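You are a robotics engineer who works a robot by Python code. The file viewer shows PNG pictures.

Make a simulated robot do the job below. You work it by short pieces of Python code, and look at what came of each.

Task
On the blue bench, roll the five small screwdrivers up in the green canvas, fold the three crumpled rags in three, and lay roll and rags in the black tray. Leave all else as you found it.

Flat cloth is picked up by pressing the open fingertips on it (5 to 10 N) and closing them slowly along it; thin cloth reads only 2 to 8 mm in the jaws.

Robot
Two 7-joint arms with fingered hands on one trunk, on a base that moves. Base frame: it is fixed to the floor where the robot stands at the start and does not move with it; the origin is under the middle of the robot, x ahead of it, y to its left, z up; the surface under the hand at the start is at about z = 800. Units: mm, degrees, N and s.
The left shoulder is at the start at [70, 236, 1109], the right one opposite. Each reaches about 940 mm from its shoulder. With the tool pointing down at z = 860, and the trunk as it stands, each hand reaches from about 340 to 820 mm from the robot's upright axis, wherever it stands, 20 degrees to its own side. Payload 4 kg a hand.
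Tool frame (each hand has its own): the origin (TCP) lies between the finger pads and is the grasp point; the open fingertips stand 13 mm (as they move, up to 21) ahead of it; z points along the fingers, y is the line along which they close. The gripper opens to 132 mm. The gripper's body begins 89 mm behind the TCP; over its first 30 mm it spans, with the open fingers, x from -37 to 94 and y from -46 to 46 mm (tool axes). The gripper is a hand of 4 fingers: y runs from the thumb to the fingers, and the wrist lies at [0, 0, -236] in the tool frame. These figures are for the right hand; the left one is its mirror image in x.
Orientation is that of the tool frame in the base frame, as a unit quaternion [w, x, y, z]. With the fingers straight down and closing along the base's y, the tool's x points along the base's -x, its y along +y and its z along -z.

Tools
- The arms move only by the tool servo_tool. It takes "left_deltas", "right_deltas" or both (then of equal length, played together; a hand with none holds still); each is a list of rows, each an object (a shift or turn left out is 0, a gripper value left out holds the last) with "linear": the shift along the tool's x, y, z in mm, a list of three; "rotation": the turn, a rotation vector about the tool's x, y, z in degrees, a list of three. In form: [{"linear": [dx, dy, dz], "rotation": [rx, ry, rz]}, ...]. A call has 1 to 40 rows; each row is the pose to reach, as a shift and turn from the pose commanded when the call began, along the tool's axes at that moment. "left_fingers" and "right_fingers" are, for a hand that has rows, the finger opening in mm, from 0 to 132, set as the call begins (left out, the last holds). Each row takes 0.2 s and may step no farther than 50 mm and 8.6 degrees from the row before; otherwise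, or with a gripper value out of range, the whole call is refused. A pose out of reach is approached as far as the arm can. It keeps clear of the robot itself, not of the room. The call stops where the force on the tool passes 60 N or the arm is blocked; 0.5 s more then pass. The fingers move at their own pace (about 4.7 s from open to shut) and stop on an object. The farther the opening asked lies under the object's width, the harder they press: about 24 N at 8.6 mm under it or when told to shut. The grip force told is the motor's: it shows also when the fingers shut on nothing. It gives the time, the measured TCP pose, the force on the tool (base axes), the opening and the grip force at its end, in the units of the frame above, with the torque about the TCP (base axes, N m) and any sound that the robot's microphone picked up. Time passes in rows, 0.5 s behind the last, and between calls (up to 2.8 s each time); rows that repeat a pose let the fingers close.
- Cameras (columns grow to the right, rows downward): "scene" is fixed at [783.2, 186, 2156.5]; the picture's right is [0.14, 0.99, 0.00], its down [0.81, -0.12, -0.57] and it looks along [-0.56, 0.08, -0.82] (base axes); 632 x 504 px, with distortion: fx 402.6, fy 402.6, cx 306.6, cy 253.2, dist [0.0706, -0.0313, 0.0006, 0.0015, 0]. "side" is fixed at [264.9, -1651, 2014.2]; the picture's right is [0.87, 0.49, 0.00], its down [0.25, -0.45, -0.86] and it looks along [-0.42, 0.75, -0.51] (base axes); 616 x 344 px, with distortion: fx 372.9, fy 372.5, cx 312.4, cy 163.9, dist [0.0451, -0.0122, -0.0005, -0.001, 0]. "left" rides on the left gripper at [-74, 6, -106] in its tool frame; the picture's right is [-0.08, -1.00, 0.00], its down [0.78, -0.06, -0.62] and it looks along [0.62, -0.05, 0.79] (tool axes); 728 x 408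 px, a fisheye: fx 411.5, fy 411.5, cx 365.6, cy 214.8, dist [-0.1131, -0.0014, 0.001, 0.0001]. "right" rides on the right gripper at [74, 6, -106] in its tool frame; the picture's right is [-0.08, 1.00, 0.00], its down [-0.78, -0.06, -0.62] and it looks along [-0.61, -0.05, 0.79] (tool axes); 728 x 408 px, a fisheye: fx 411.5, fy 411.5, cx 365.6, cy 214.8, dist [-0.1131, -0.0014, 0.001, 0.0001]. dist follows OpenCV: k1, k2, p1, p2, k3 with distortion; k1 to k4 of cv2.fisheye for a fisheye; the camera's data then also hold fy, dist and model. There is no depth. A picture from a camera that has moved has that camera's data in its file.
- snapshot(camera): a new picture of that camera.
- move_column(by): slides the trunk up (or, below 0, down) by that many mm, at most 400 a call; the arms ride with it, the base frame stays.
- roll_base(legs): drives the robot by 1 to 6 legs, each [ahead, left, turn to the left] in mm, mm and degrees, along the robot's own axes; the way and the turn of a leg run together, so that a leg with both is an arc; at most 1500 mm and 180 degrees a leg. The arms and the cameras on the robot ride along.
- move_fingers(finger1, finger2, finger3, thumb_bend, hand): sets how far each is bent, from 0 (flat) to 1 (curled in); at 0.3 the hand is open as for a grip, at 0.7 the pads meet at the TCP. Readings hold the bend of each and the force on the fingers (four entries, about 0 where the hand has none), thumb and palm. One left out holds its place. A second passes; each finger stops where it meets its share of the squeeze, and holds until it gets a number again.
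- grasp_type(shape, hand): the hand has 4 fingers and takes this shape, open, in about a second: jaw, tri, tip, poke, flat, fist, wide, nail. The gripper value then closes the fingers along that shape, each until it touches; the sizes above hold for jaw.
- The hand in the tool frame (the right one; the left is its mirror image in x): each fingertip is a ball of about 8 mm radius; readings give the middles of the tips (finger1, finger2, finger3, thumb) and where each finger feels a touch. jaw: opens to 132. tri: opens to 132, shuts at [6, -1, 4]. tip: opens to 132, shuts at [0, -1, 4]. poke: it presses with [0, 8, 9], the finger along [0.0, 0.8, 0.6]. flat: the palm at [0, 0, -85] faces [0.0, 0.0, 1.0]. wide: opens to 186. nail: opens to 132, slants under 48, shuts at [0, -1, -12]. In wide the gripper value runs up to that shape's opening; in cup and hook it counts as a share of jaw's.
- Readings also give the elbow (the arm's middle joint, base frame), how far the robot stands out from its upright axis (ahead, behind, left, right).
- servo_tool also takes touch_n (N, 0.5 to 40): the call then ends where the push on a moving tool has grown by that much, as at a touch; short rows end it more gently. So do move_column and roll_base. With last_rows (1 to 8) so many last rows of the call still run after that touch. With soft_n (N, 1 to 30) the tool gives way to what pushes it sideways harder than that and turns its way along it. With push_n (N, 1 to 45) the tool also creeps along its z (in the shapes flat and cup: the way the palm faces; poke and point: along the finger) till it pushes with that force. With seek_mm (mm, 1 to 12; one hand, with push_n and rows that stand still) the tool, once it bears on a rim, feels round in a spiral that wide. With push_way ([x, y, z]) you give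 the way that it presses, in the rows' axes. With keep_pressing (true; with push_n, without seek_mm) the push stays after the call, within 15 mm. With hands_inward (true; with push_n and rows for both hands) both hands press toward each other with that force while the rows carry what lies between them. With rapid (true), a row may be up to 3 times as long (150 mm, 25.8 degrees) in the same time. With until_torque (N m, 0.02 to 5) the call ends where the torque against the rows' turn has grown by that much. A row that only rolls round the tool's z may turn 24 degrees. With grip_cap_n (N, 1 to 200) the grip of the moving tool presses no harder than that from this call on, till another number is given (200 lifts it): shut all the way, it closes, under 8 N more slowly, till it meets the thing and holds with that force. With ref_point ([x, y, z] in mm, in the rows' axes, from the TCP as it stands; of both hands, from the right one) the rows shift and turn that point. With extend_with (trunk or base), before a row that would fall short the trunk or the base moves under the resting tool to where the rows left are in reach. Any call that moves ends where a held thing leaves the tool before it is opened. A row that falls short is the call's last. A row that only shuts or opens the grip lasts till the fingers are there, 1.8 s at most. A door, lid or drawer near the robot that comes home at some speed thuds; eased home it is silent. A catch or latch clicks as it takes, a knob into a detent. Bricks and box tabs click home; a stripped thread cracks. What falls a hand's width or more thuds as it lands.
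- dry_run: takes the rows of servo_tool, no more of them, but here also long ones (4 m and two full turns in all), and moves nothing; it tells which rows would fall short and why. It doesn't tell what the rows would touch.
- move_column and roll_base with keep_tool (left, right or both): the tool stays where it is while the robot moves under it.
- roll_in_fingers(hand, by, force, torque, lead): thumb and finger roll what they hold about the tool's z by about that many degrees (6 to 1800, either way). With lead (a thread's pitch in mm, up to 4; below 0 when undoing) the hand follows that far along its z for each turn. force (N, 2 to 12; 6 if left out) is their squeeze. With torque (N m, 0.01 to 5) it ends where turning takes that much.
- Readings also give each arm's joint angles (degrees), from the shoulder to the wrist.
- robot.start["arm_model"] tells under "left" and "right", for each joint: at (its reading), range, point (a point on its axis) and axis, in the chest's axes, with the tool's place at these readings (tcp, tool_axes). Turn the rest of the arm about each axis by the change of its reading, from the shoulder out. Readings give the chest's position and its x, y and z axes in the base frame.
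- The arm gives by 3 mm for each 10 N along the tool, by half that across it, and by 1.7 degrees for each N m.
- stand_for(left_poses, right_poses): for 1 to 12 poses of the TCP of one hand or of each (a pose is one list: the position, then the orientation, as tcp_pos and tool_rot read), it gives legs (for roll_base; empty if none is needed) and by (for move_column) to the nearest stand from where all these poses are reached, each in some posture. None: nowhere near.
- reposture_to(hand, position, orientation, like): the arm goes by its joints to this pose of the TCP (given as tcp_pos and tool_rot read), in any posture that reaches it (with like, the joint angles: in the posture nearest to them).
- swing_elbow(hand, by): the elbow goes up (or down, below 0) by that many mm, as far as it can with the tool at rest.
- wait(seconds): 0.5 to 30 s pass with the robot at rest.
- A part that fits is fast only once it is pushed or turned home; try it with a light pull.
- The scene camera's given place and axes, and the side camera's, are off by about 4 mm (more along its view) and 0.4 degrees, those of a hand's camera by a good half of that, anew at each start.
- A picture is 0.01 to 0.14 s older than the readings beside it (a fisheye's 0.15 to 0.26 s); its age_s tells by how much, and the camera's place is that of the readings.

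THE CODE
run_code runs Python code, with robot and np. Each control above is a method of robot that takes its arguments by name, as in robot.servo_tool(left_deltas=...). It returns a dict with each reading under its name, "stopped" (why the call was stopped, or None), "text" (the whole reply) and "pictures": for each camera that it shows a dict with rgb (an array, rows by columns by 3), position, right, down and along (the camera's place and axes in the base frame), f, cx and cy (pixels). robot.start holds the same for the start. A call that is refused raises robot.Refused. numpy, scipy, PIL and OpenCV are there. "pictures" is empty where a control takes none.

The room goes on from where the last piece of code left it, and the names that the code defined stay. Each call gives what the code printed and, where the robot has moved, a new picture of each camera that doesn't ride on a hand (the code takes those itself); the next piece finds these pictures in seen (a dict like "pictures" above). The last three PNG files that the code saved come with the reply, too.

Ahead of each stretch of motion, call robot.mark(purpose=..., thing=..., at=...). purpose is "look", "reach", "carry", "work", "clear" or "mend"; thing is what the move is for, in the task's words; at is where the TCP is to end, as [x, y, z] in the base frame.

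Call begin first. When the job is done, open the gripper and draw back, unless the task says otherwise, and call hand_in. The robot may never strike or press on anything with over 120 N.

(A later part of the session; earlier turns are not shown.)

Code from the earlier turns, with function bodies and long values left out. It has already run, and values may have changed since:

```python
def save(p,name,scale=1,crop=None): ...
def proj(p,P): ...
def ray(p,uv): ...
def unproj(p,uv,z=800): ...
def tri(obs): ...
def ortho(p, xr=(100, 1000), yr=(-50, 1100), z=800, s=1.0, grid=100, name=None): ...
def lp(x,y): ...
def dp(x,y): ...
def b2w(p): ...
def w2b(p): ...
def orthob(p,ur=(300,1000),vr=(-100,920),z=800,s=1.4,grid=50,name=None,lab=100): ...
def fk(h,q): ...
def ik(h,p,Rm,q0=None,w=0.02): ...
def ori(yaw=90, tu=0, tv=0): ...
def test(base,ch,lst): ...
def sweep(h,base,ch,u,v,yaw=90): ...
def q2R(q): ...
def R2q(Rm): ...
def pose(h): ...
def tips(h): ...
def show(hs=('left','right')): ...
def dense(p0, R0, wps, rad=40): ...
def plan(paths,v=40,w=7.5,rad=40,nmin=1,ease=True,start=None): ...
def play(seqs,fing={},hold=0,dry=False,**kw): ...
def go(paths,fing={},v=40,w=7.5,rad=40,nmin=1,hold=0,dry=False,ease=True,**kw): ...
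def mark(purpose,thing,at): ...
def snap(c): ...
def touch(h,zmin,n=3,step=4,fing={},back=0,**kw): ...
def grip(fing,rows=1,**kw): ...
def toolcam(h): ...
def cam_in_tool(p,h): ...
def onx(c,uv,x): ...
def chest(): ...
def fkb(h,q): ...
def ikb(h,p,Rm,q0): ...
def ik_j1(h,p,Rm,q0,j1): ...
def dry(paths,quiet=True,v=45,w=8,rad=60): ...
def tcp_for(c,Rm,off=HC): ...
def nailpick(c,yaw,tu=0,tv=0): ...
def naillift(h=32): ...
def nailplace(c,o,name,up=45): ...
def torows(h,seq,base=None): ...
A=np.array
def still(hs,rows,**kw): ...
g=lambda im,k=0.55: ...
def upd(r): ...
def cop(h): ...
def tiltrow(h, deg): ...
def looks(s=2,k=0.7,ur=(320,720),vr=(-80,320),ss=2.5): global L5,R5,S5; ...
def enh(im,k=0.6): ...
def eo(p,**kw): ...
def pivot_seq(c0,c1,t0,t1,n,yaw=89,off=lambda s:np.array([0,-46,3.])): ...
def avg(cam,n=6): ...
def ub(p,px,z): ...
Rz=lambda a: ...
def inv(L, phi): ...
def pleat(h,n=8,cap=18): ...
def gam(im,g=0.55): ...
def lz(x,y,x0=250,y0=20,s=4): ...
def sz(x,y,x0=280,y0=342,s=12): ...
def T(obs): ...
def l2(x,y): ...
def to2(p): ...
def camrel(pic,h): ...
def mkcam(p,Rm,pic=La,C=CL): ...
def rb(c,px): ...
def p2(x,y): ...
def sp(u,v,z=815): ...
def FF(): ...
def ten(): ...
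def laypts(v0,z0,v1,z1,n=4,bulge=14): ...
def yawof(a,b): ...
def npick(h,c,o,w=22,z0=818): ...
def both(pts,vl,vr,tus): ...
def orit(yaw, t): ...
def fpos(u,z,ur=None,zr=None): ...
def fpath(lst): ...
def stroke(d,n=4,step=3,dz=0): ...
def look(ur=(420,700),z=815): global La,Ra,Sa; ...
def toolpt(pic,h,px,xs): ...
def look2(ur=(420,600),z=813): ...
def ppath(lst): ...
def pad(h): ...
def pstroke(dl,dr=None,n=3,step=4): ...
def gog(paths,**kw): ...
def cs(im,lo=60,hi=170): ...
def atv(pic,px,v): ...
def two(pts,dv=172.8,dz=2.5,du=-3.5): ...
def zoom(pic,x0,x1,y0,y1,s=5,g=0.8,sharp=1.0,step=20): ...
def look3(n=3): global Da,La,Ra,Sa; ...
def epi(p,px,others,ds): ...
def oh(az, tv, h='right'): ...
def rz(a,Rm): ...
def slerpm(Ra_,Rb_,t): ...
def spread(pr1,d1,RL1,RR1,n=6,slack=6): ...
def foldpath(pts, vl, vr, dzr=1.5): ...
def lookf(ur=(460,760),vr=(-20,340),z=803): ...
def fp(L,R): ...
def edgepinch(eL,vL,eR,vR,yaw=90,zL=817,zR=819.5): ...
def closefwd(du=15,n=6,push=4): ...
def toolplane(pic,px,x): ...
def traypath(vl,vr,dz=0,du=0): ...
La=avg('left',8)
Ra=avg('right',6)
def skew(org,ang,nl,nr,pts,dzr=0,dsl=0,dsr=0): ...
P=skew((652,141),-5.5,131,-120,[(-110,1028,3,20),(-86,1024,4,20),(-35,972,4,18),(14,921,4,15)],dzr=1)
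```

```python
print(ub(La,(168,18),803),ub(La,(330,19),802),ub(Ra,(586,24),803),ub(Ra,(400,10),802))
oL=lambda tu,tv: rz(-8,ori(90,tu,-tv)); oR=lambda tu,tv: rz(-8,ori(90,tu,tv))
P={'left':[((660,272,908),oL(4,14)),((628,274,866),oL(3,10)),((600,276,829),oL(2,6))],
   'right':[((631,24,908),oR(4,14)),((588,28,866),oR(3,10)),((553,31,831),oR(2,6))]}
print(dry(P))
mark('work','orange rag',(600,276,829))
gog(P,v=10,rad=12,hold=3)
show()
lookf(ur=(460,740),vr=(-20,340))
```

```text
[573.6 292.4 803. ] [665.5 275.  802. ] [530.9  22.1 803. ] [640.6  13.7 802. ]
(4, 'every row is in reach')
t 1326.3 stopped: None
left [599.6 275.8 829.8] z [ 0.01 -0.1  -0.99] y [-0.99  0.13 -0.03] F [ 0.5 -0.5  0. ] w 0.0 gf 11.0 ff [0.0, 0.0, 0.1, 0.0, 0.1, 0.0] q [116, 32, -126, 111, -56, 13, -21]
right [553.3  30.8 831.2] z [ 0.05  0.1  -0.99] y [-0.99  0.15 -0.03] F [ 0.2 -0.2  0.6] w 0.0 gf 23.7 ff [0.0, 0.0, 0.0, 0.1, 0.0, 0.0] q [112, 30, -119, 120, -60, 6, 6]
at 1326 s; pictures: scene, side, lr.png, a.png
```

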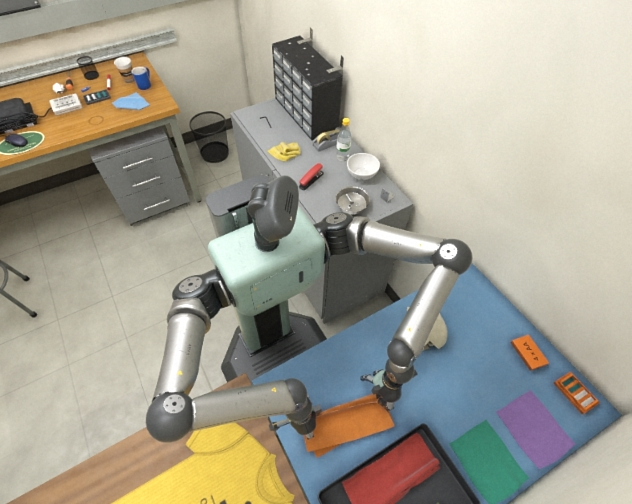

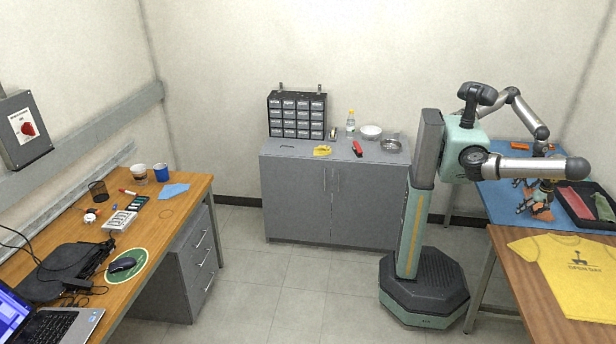

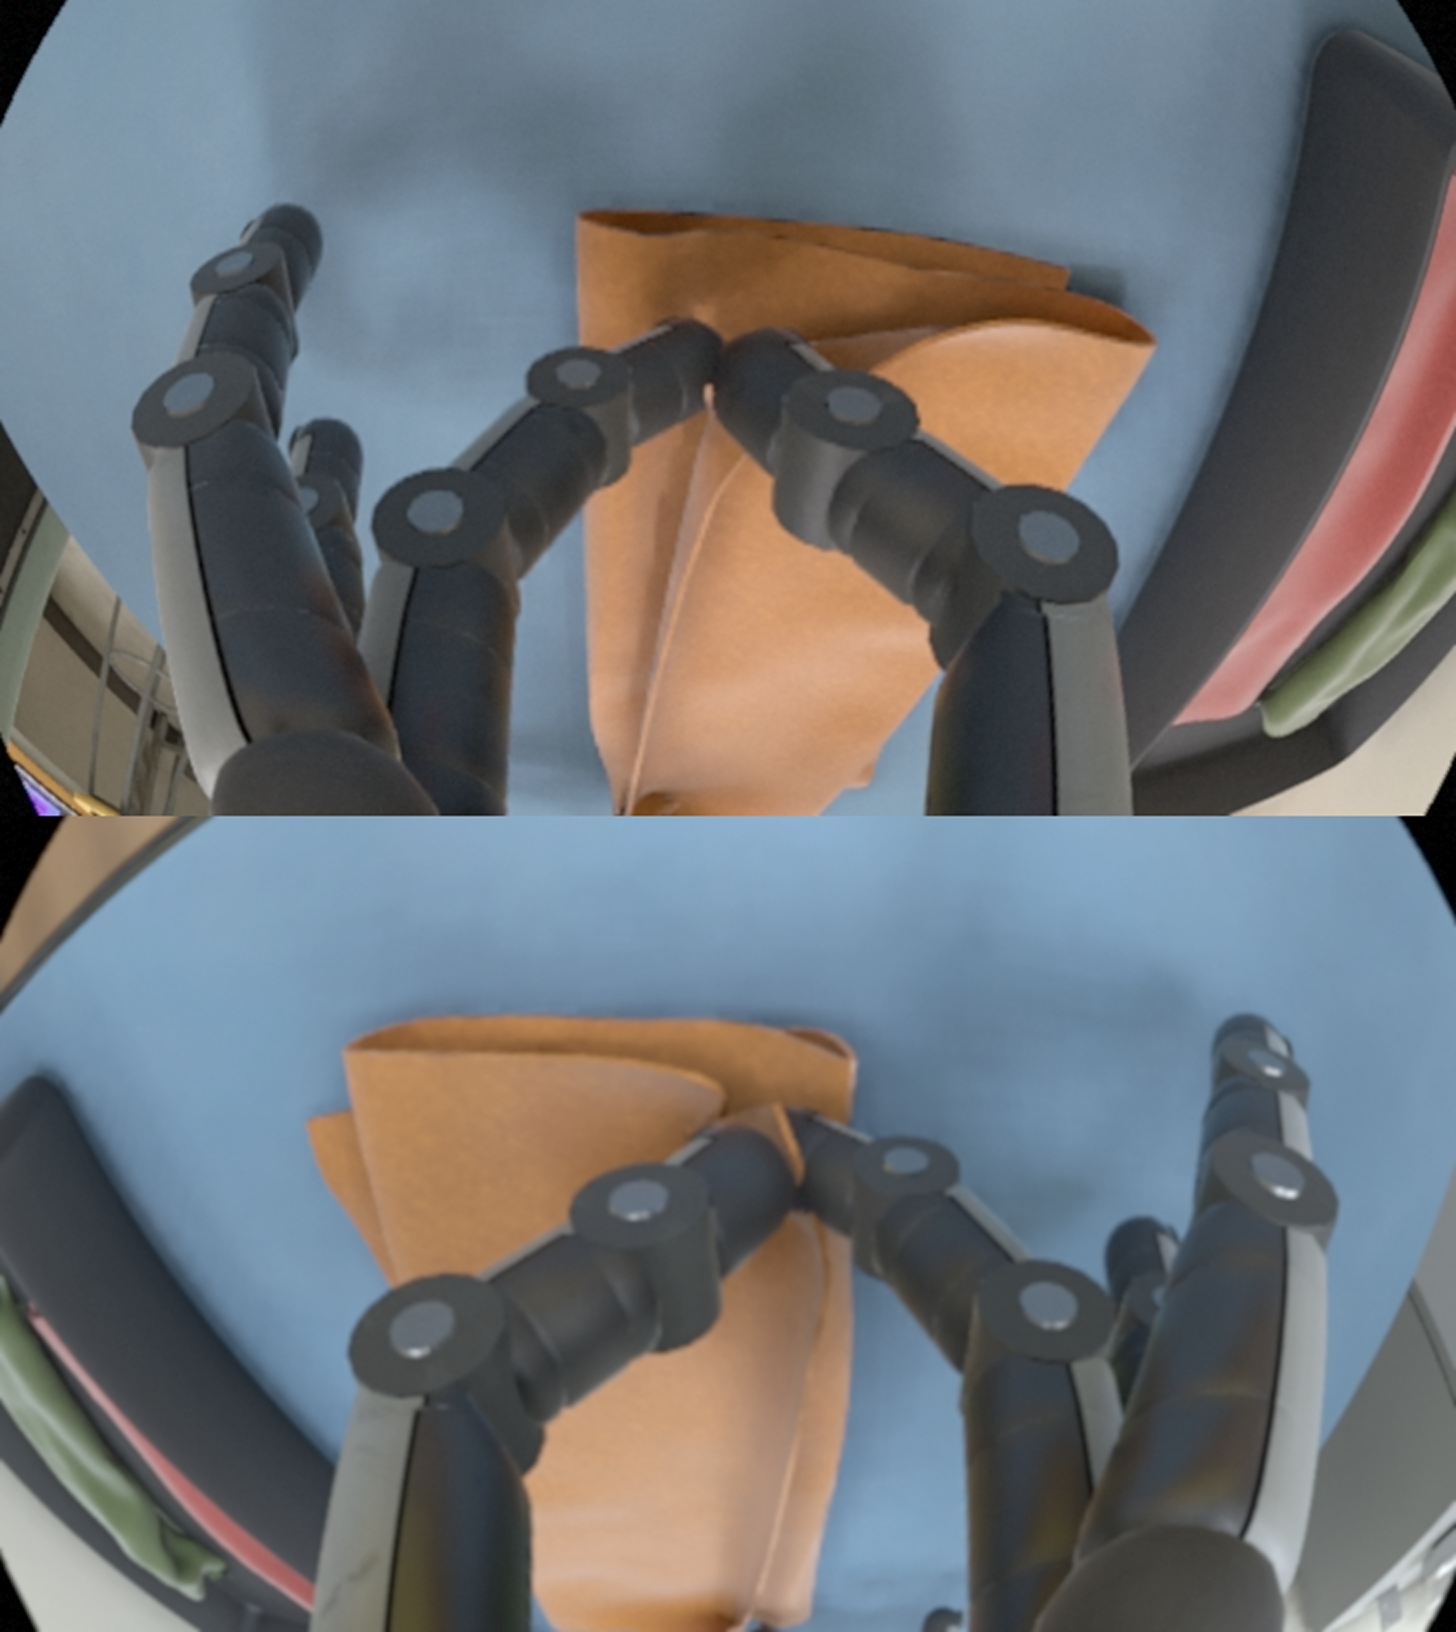

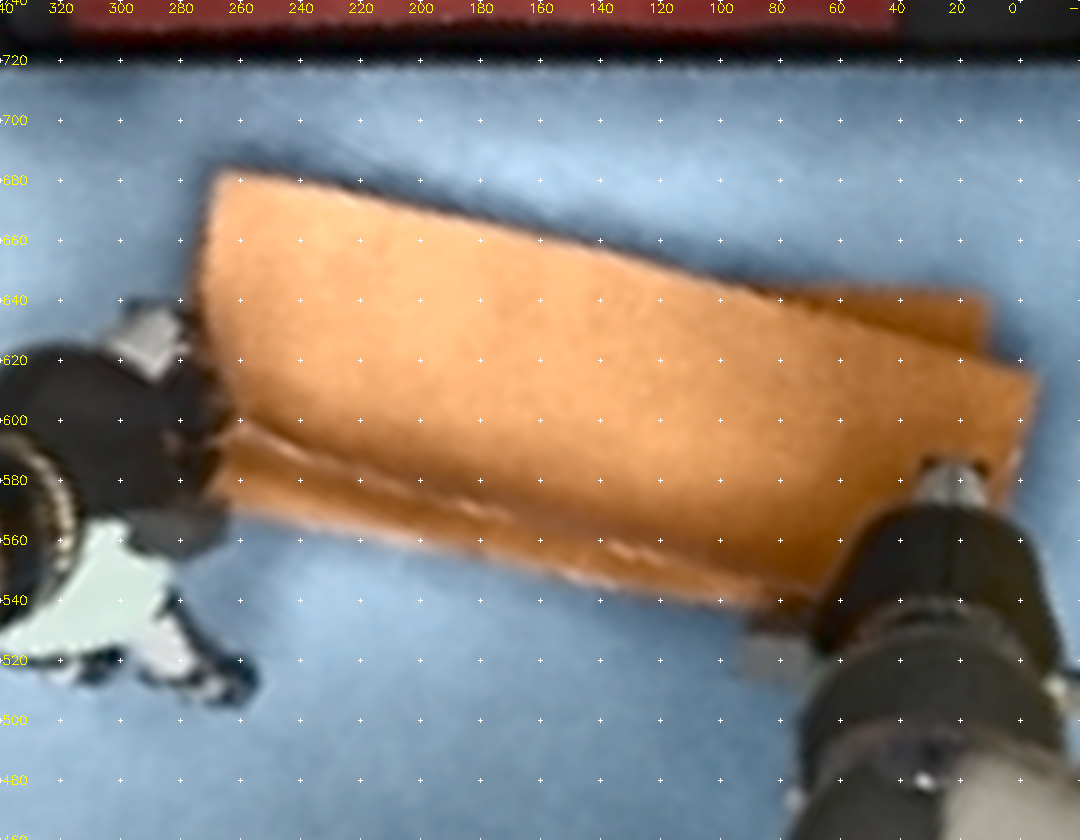

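```python
mark('mend','orange rag',(680,274,922))
P={'left':[((630,276,870),oL(3,10)),((664,276,918),oL(4,14)),((682,276,921),oL(4,14))],
   'right':[((596,29,872),oR(3,10)),((645,28,915),oR(4,14)),((688,27,899),oR(4,14))]}
print(dry(P))
gog(P,v=11,rad=14,hold=3)
show()
lookf(ur=(460,740),vr=(-20,340))
```

```text
(4, 'every row is in reach')
t 1330.3 stopped: None
left [682.1 276.8 921.2] z [ 0.04 -0.25 -0.97] y [-0.99  0.12 -0.07] F [ 0.5 -0.7 -0.5] w 0.0 gf 10.7 ff [0.0, 0.0, 0.0, 0.0, 0.0, 0.0] q [120, 33, -124, 95, -56, 28, -32]
right [688.   27.6 898.7] z [ 0.1   0.22 -0.97] y [-0.99  0.15 -0.07] F [-0.1 -0.7  0.9] w 0.0 gf 23.8 ff [0.1, 0.0, 0.0, 0.0, 0.0, 0.1] q [115, 29, -118, 96, -58, 19, -12]
at 1332 s; pictures: scene, side, lr.png, a.png
```

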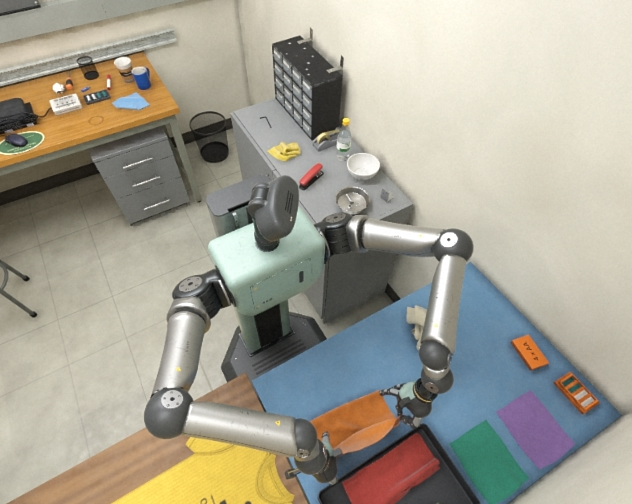

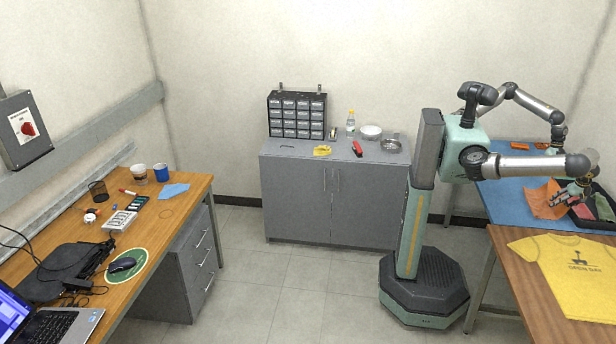

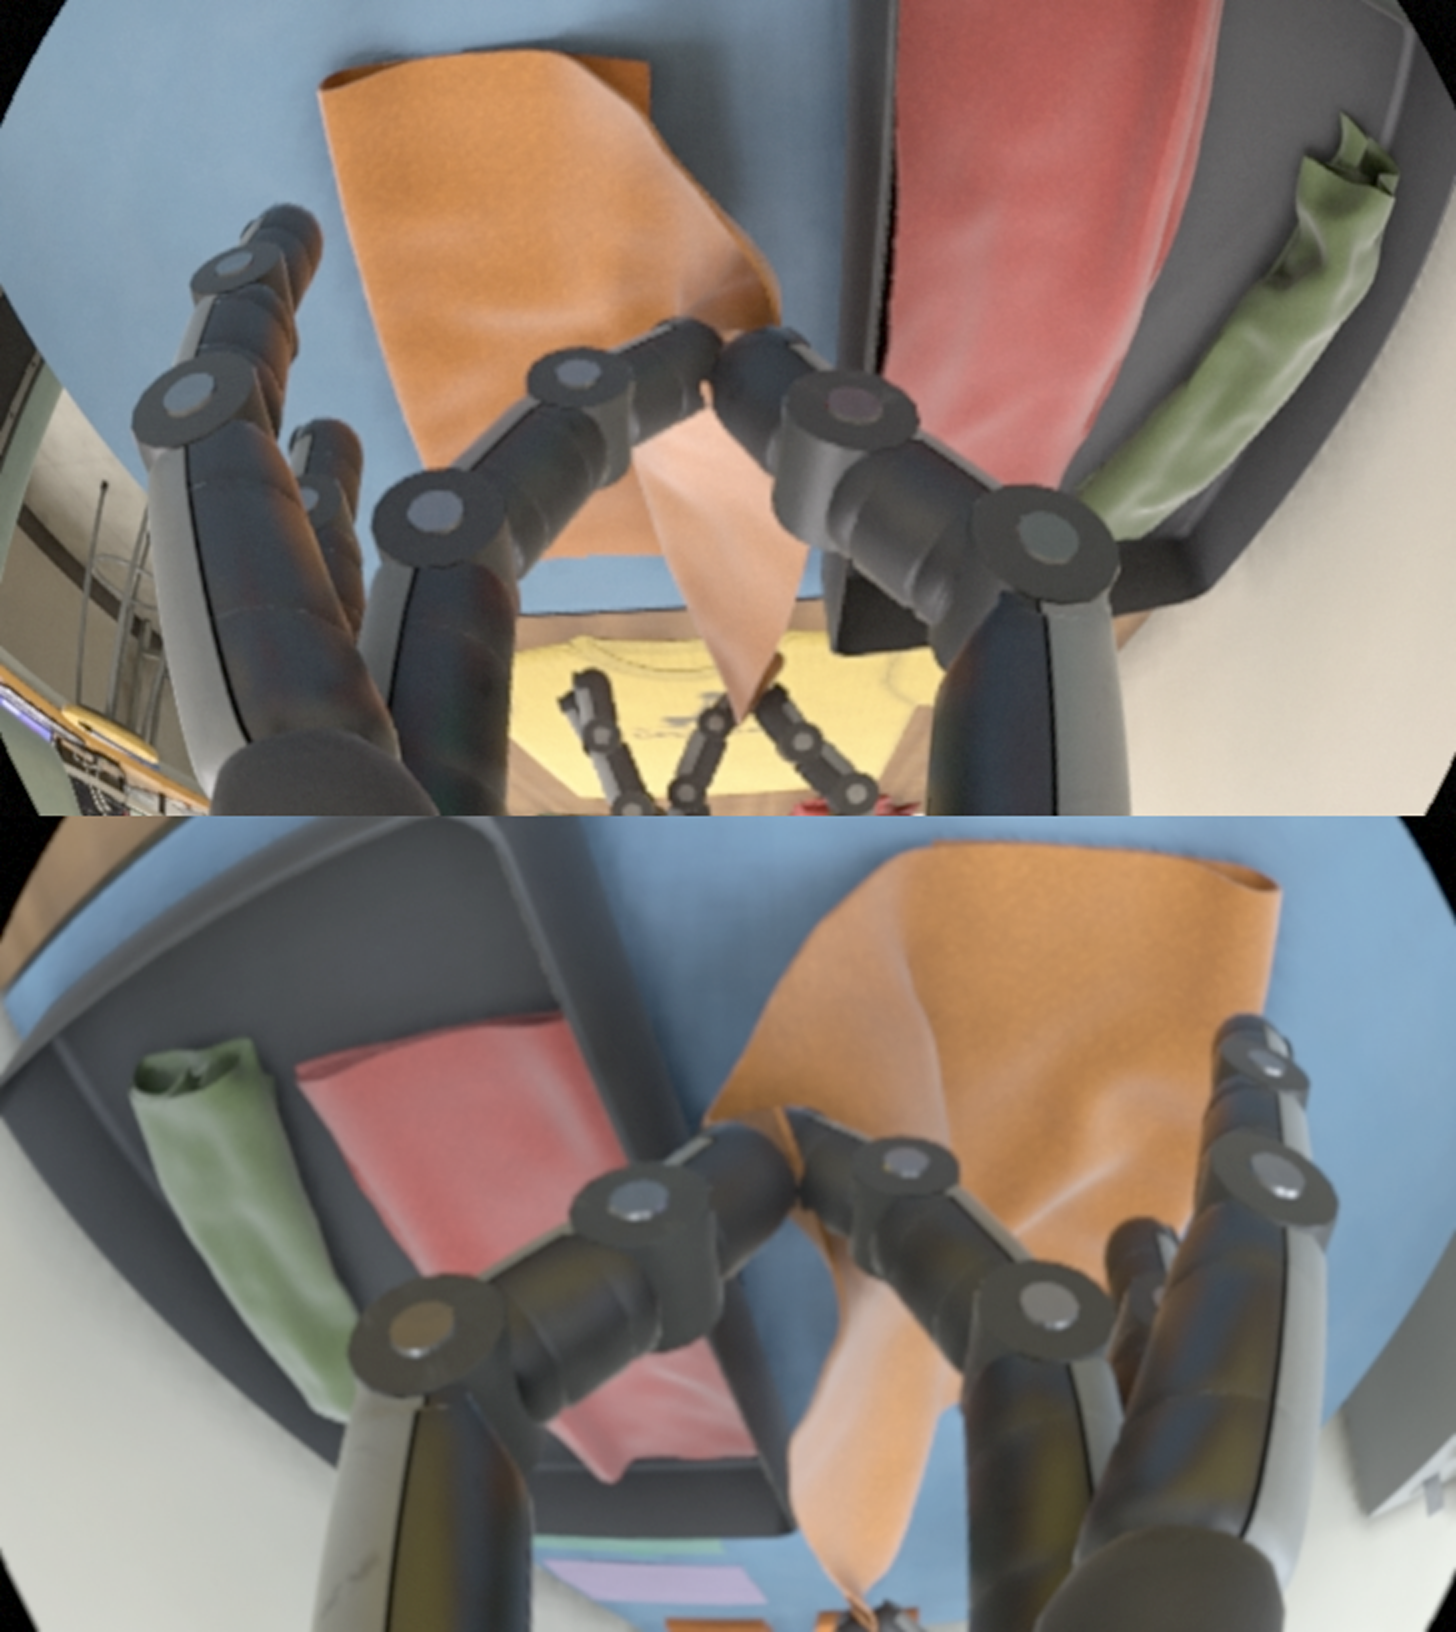

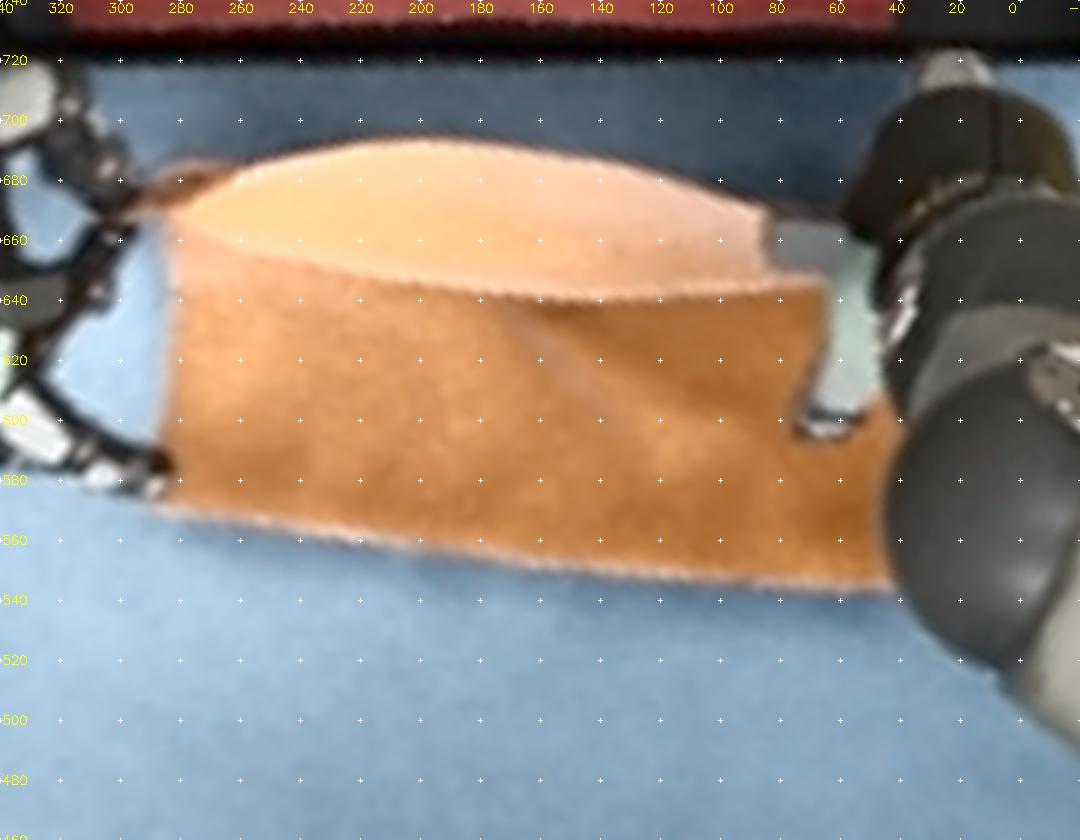

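```python
print(ub(La,(160,45),803),ub(La,(325,31),802),ub(Ra,(640,36),803),ub(Ra,(455,17),803))
oL=lambda tu,tv: rz(-6,ori(90,tu,-tv)); oR=lambda tu,tv: rz(-6,ori(90,tu,tv))
P={'left':[((680,277,912),oL(4,14)),((660,277,900),oL(4,13)),((627,278,864),oL(3,10)),((598,279,829),oL(2,6))],
   'right':[((682,26,888),oR(4,14)),((645,26,884),oR(4,13)),((603,28,858),oR(3,10)),((562,30,831),oR(2,6))]}
print(dry(P))
mark('work','orange rag',(598,279,829))
gog(P,v=10,rad=10,hold=3)
show()
lookf(ur=(460,740),vr=(-20,340))
```

```text
[567.8 288.6 803. ] [666.1 275.8 802. ] [535.4  24.4 803. ] [646.1  15.5 803. ]
(4, 'every row is in reach')
t 1339.0 stopped: None
left [597.  278.7 829.5] z [ 0.02 -0.11 -0.99] y [-0.99  0.1  -0.03] F [ 0.8 -0.7  0.1] w 0.0 gf 10.8 ff [0.0, 0.0, 0.0, 0.0, 0.0, 0.1] q [116, 33, -126, 112, -56, 12, -19]
right [561.7  30.7 831.3] z [ 0.04  0.11 -0.99] y [-0.99  0.11 -0.03] F [ 0.4 -0.1  0.6] w 0.0 gf 24.0 ff [0.0, 0.0, 0.0, 0.0, 0.1, 0.0] q [112, 30, -118, 118, -60, 7, 2]
at 1339 s; pictures: scene, side, lr.png, a.png
```

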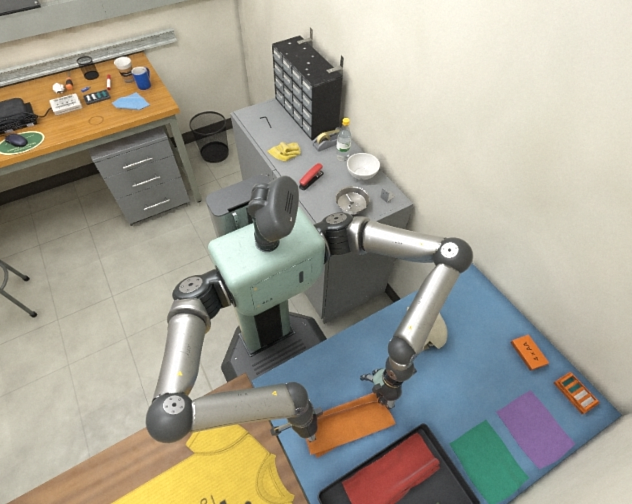

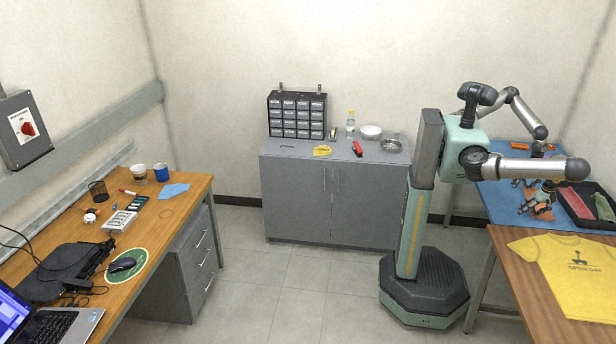

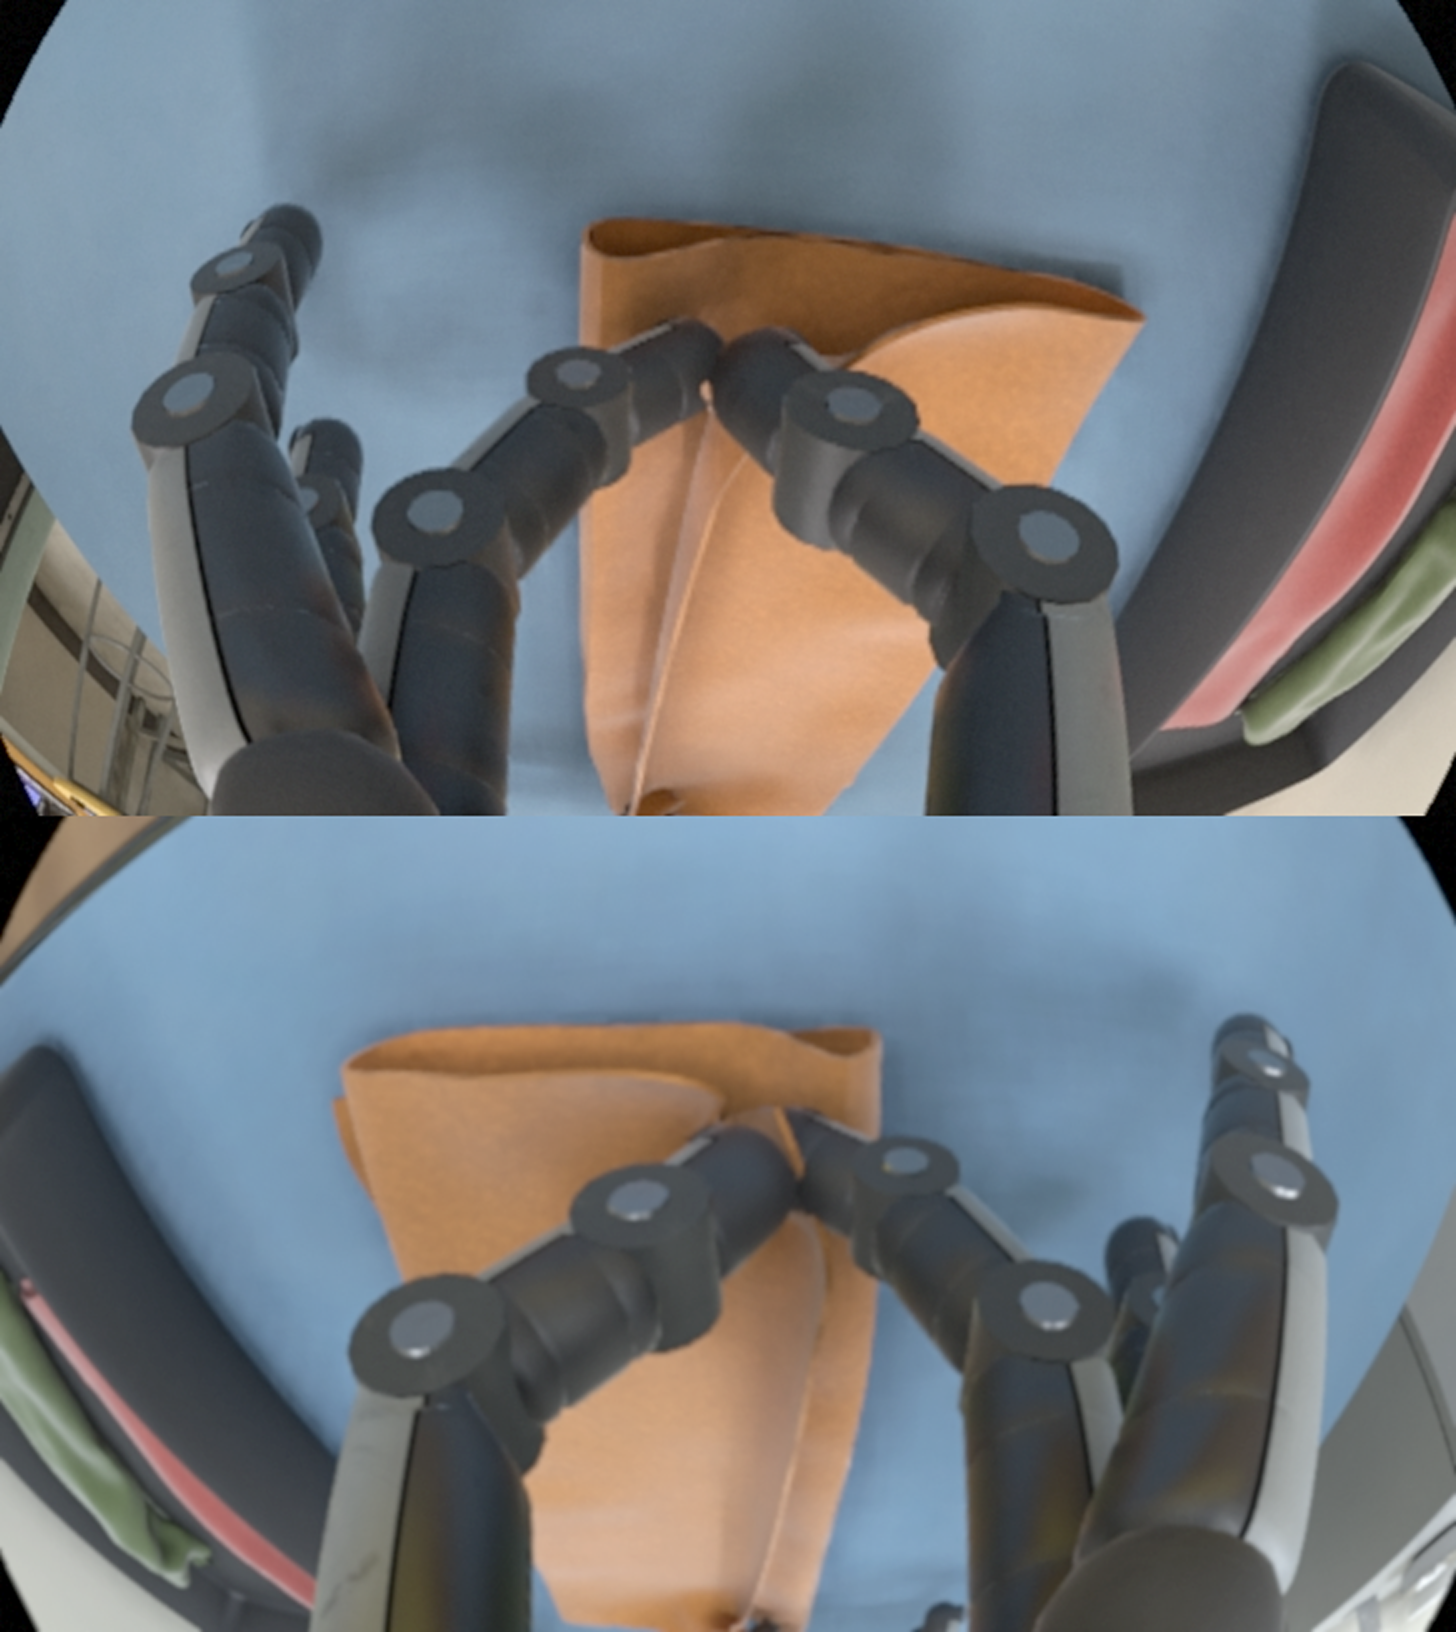

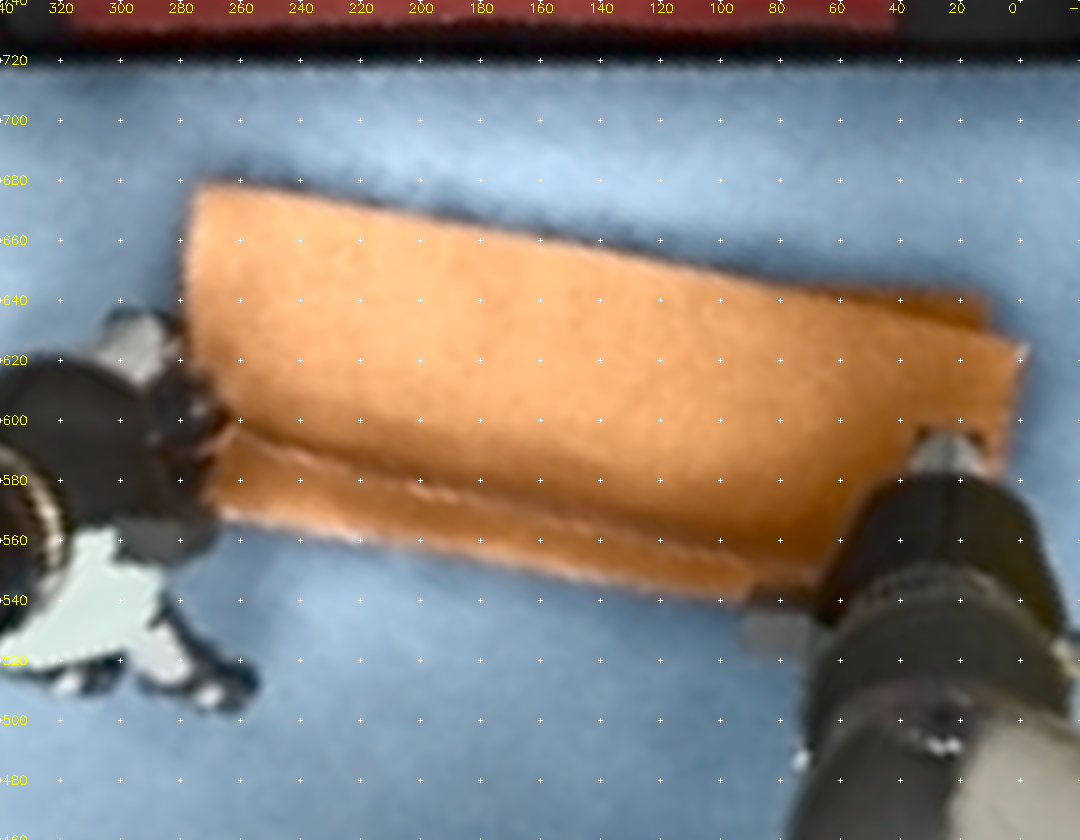

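```python
gog({'left':[((593,280,824),oL(2,6))],'right':[((557,29,826),oR(2,6))]},v=4)
mark('clear','orange rag',(590,262,872))
grip({'left':30,'right':30},rows=2)
gog({'left':[((590,281,850),oL(2,4)),((586,262,872),ori(82,2,0))],'right':[((553,28,852),oR(2,4)),((552,48,874),ori(82,2,0))]},fing={'left':34,'right':34},v=12,rad=10,hold=2)
show()
lookf(ur=(460,740),vr=(-20,340))
```

```text
t 1343.8 stopped: None
left [586.4 261.7 871.7] z [ 0.03 -0.   -1.  ] y [-0.99  0.14 -0.03] F [ 0.2 -0.7  0.2] w 33.4 gf 0.0 ff [0.1, 0.0, 0.0, 0.0, 0.0, 0.1] q [121, 26, -124, 113, -62, 16, -14]
right [551.6  48.8 873.3] z [ 0.03  0.   -1.  ] y [-0.99  0.13 -0.03] F [ 0.5 -0.2  0.6] w 32.7 gf 0.0 ff [0.1, 0.0, 0.1, 0.1, 0.0, 0.0] q [117, 23, -115, 117, -66, 14, 10]
at 1344 s; pictures: scene, side, lr.png, a.png
```

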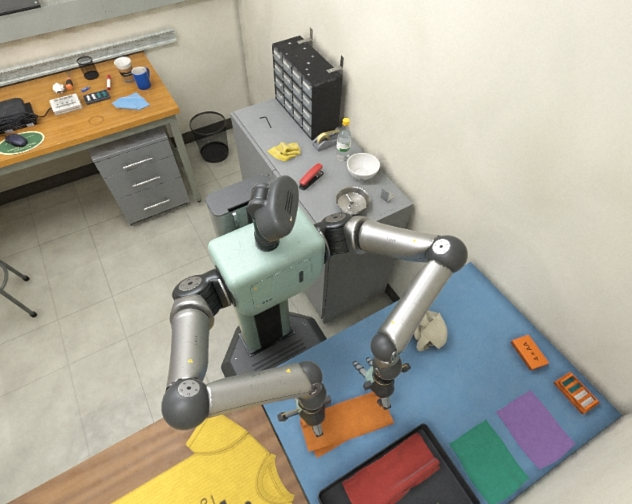

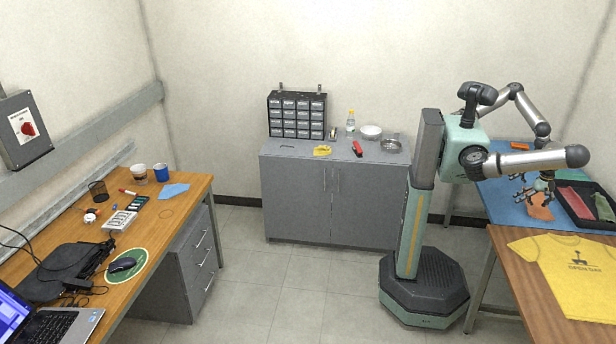

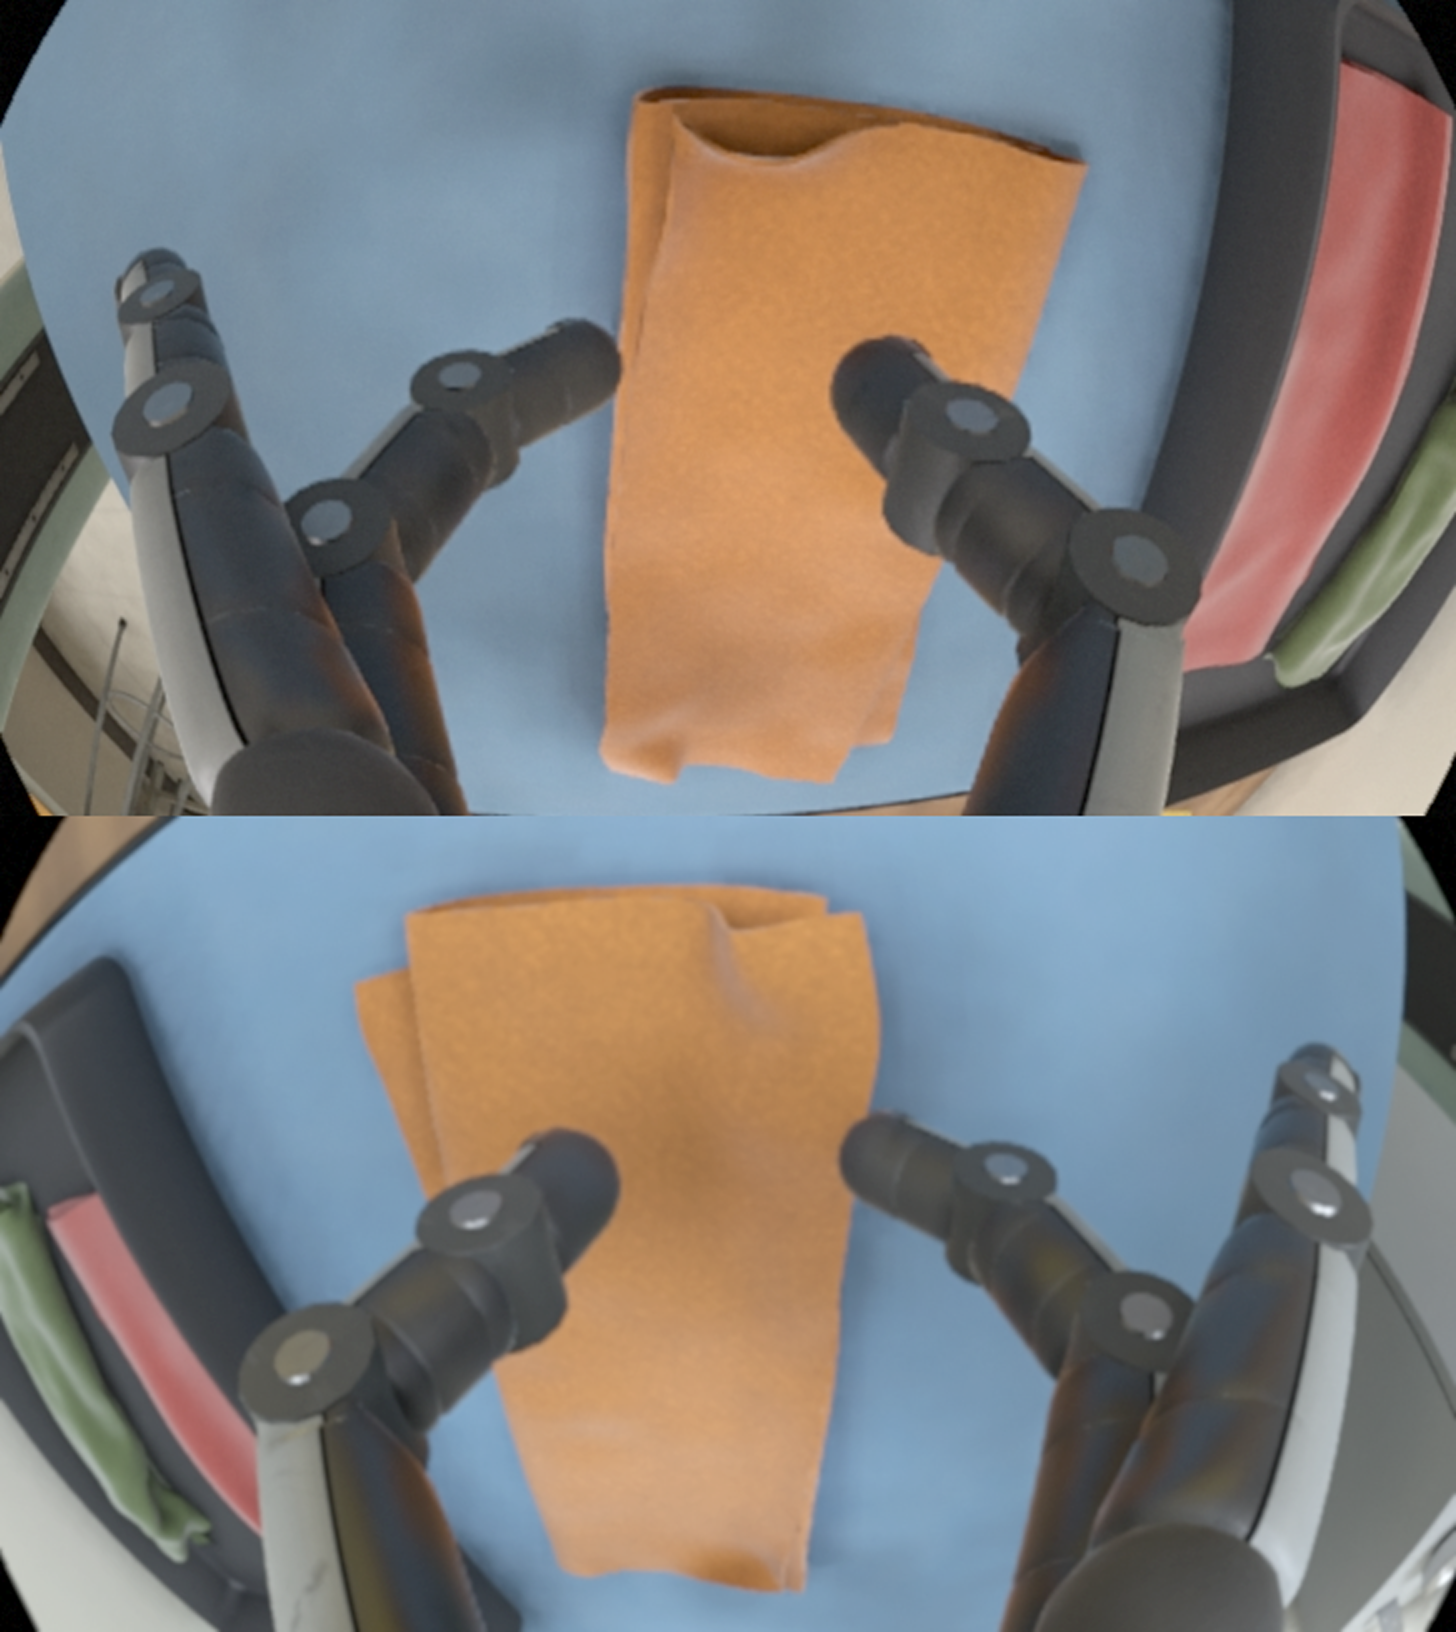

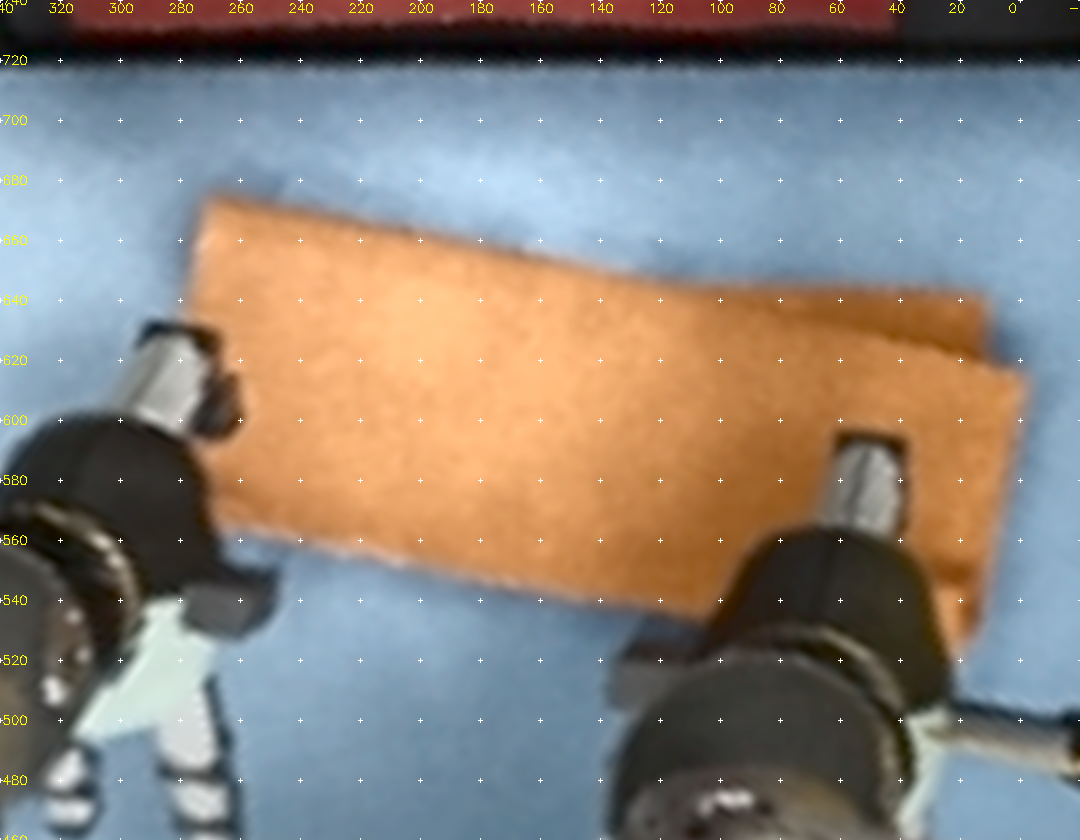

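```python
print([ub(La,p,804) for p in [(318,47),(314,95),(312,140),(337,60)]])
print([ub(Ra,p,804) for p in [(413,42),(431,48),(439,100),(433,150)]])
e=A([np.cos(np.radians(-9)),np.sin(np.radians(-9))])
eL=A([564.,257]); eR=A([524.,52]); oQ=rz(-9,ori(90,2,0))
mark('reach','orange rag',(*(eL+13*e),817))
gog({'left':[((*(eL+13*e),839),oQ),((*(eL+13*e),820),oQ)],'right':[((*(eR+15*e),841.5),oQ),((*(eR+15*e),822.5),oQ)]},fing={'left':34,'right':34},v=9)
still(['left','right'],5,push_n=5)
show()
look3(2)
```

```text
[array([569.4, 293. , 804. ]), array([565.3, 269.9, 804. ]), array([561.7, 246.8, 804. ]), array([577.1, 285.9, 804. ])]
[array([526.9,  21.9, 804. ]), array([519.6,  25.9, 804. ]), array([519.9,  51.8, 804. ]), array([526.3,  77.9, 804. ])]
t 1347.0 stopped: None
left [576.6 255.5 814.7] z [ 0.04 -0.01 -1.  ] y [-0.99  0.16 -0.04] F [0.4 0.6 7.1] w 34.2 gf 0.1 ff [0.1, 4.1, 0.0, 0.0, 0.1, 0.0] q [115, 25, -126, 114, -58, 9, -14]
right [538.8  49.2 818.6] z [ 0.04 -0.01 -1.  ] y [-0.99  0.16 -0.04] F [ 0.8 -0.1  3.6] w 33.4 gf 0.0 ff [0.1, 0.9, 0.0, 0.1, 0.0, 0.0] q [111, 21, -118, 118, -64, 6, 13]
at 1347 s; pictures: scene, side, lr.png
```

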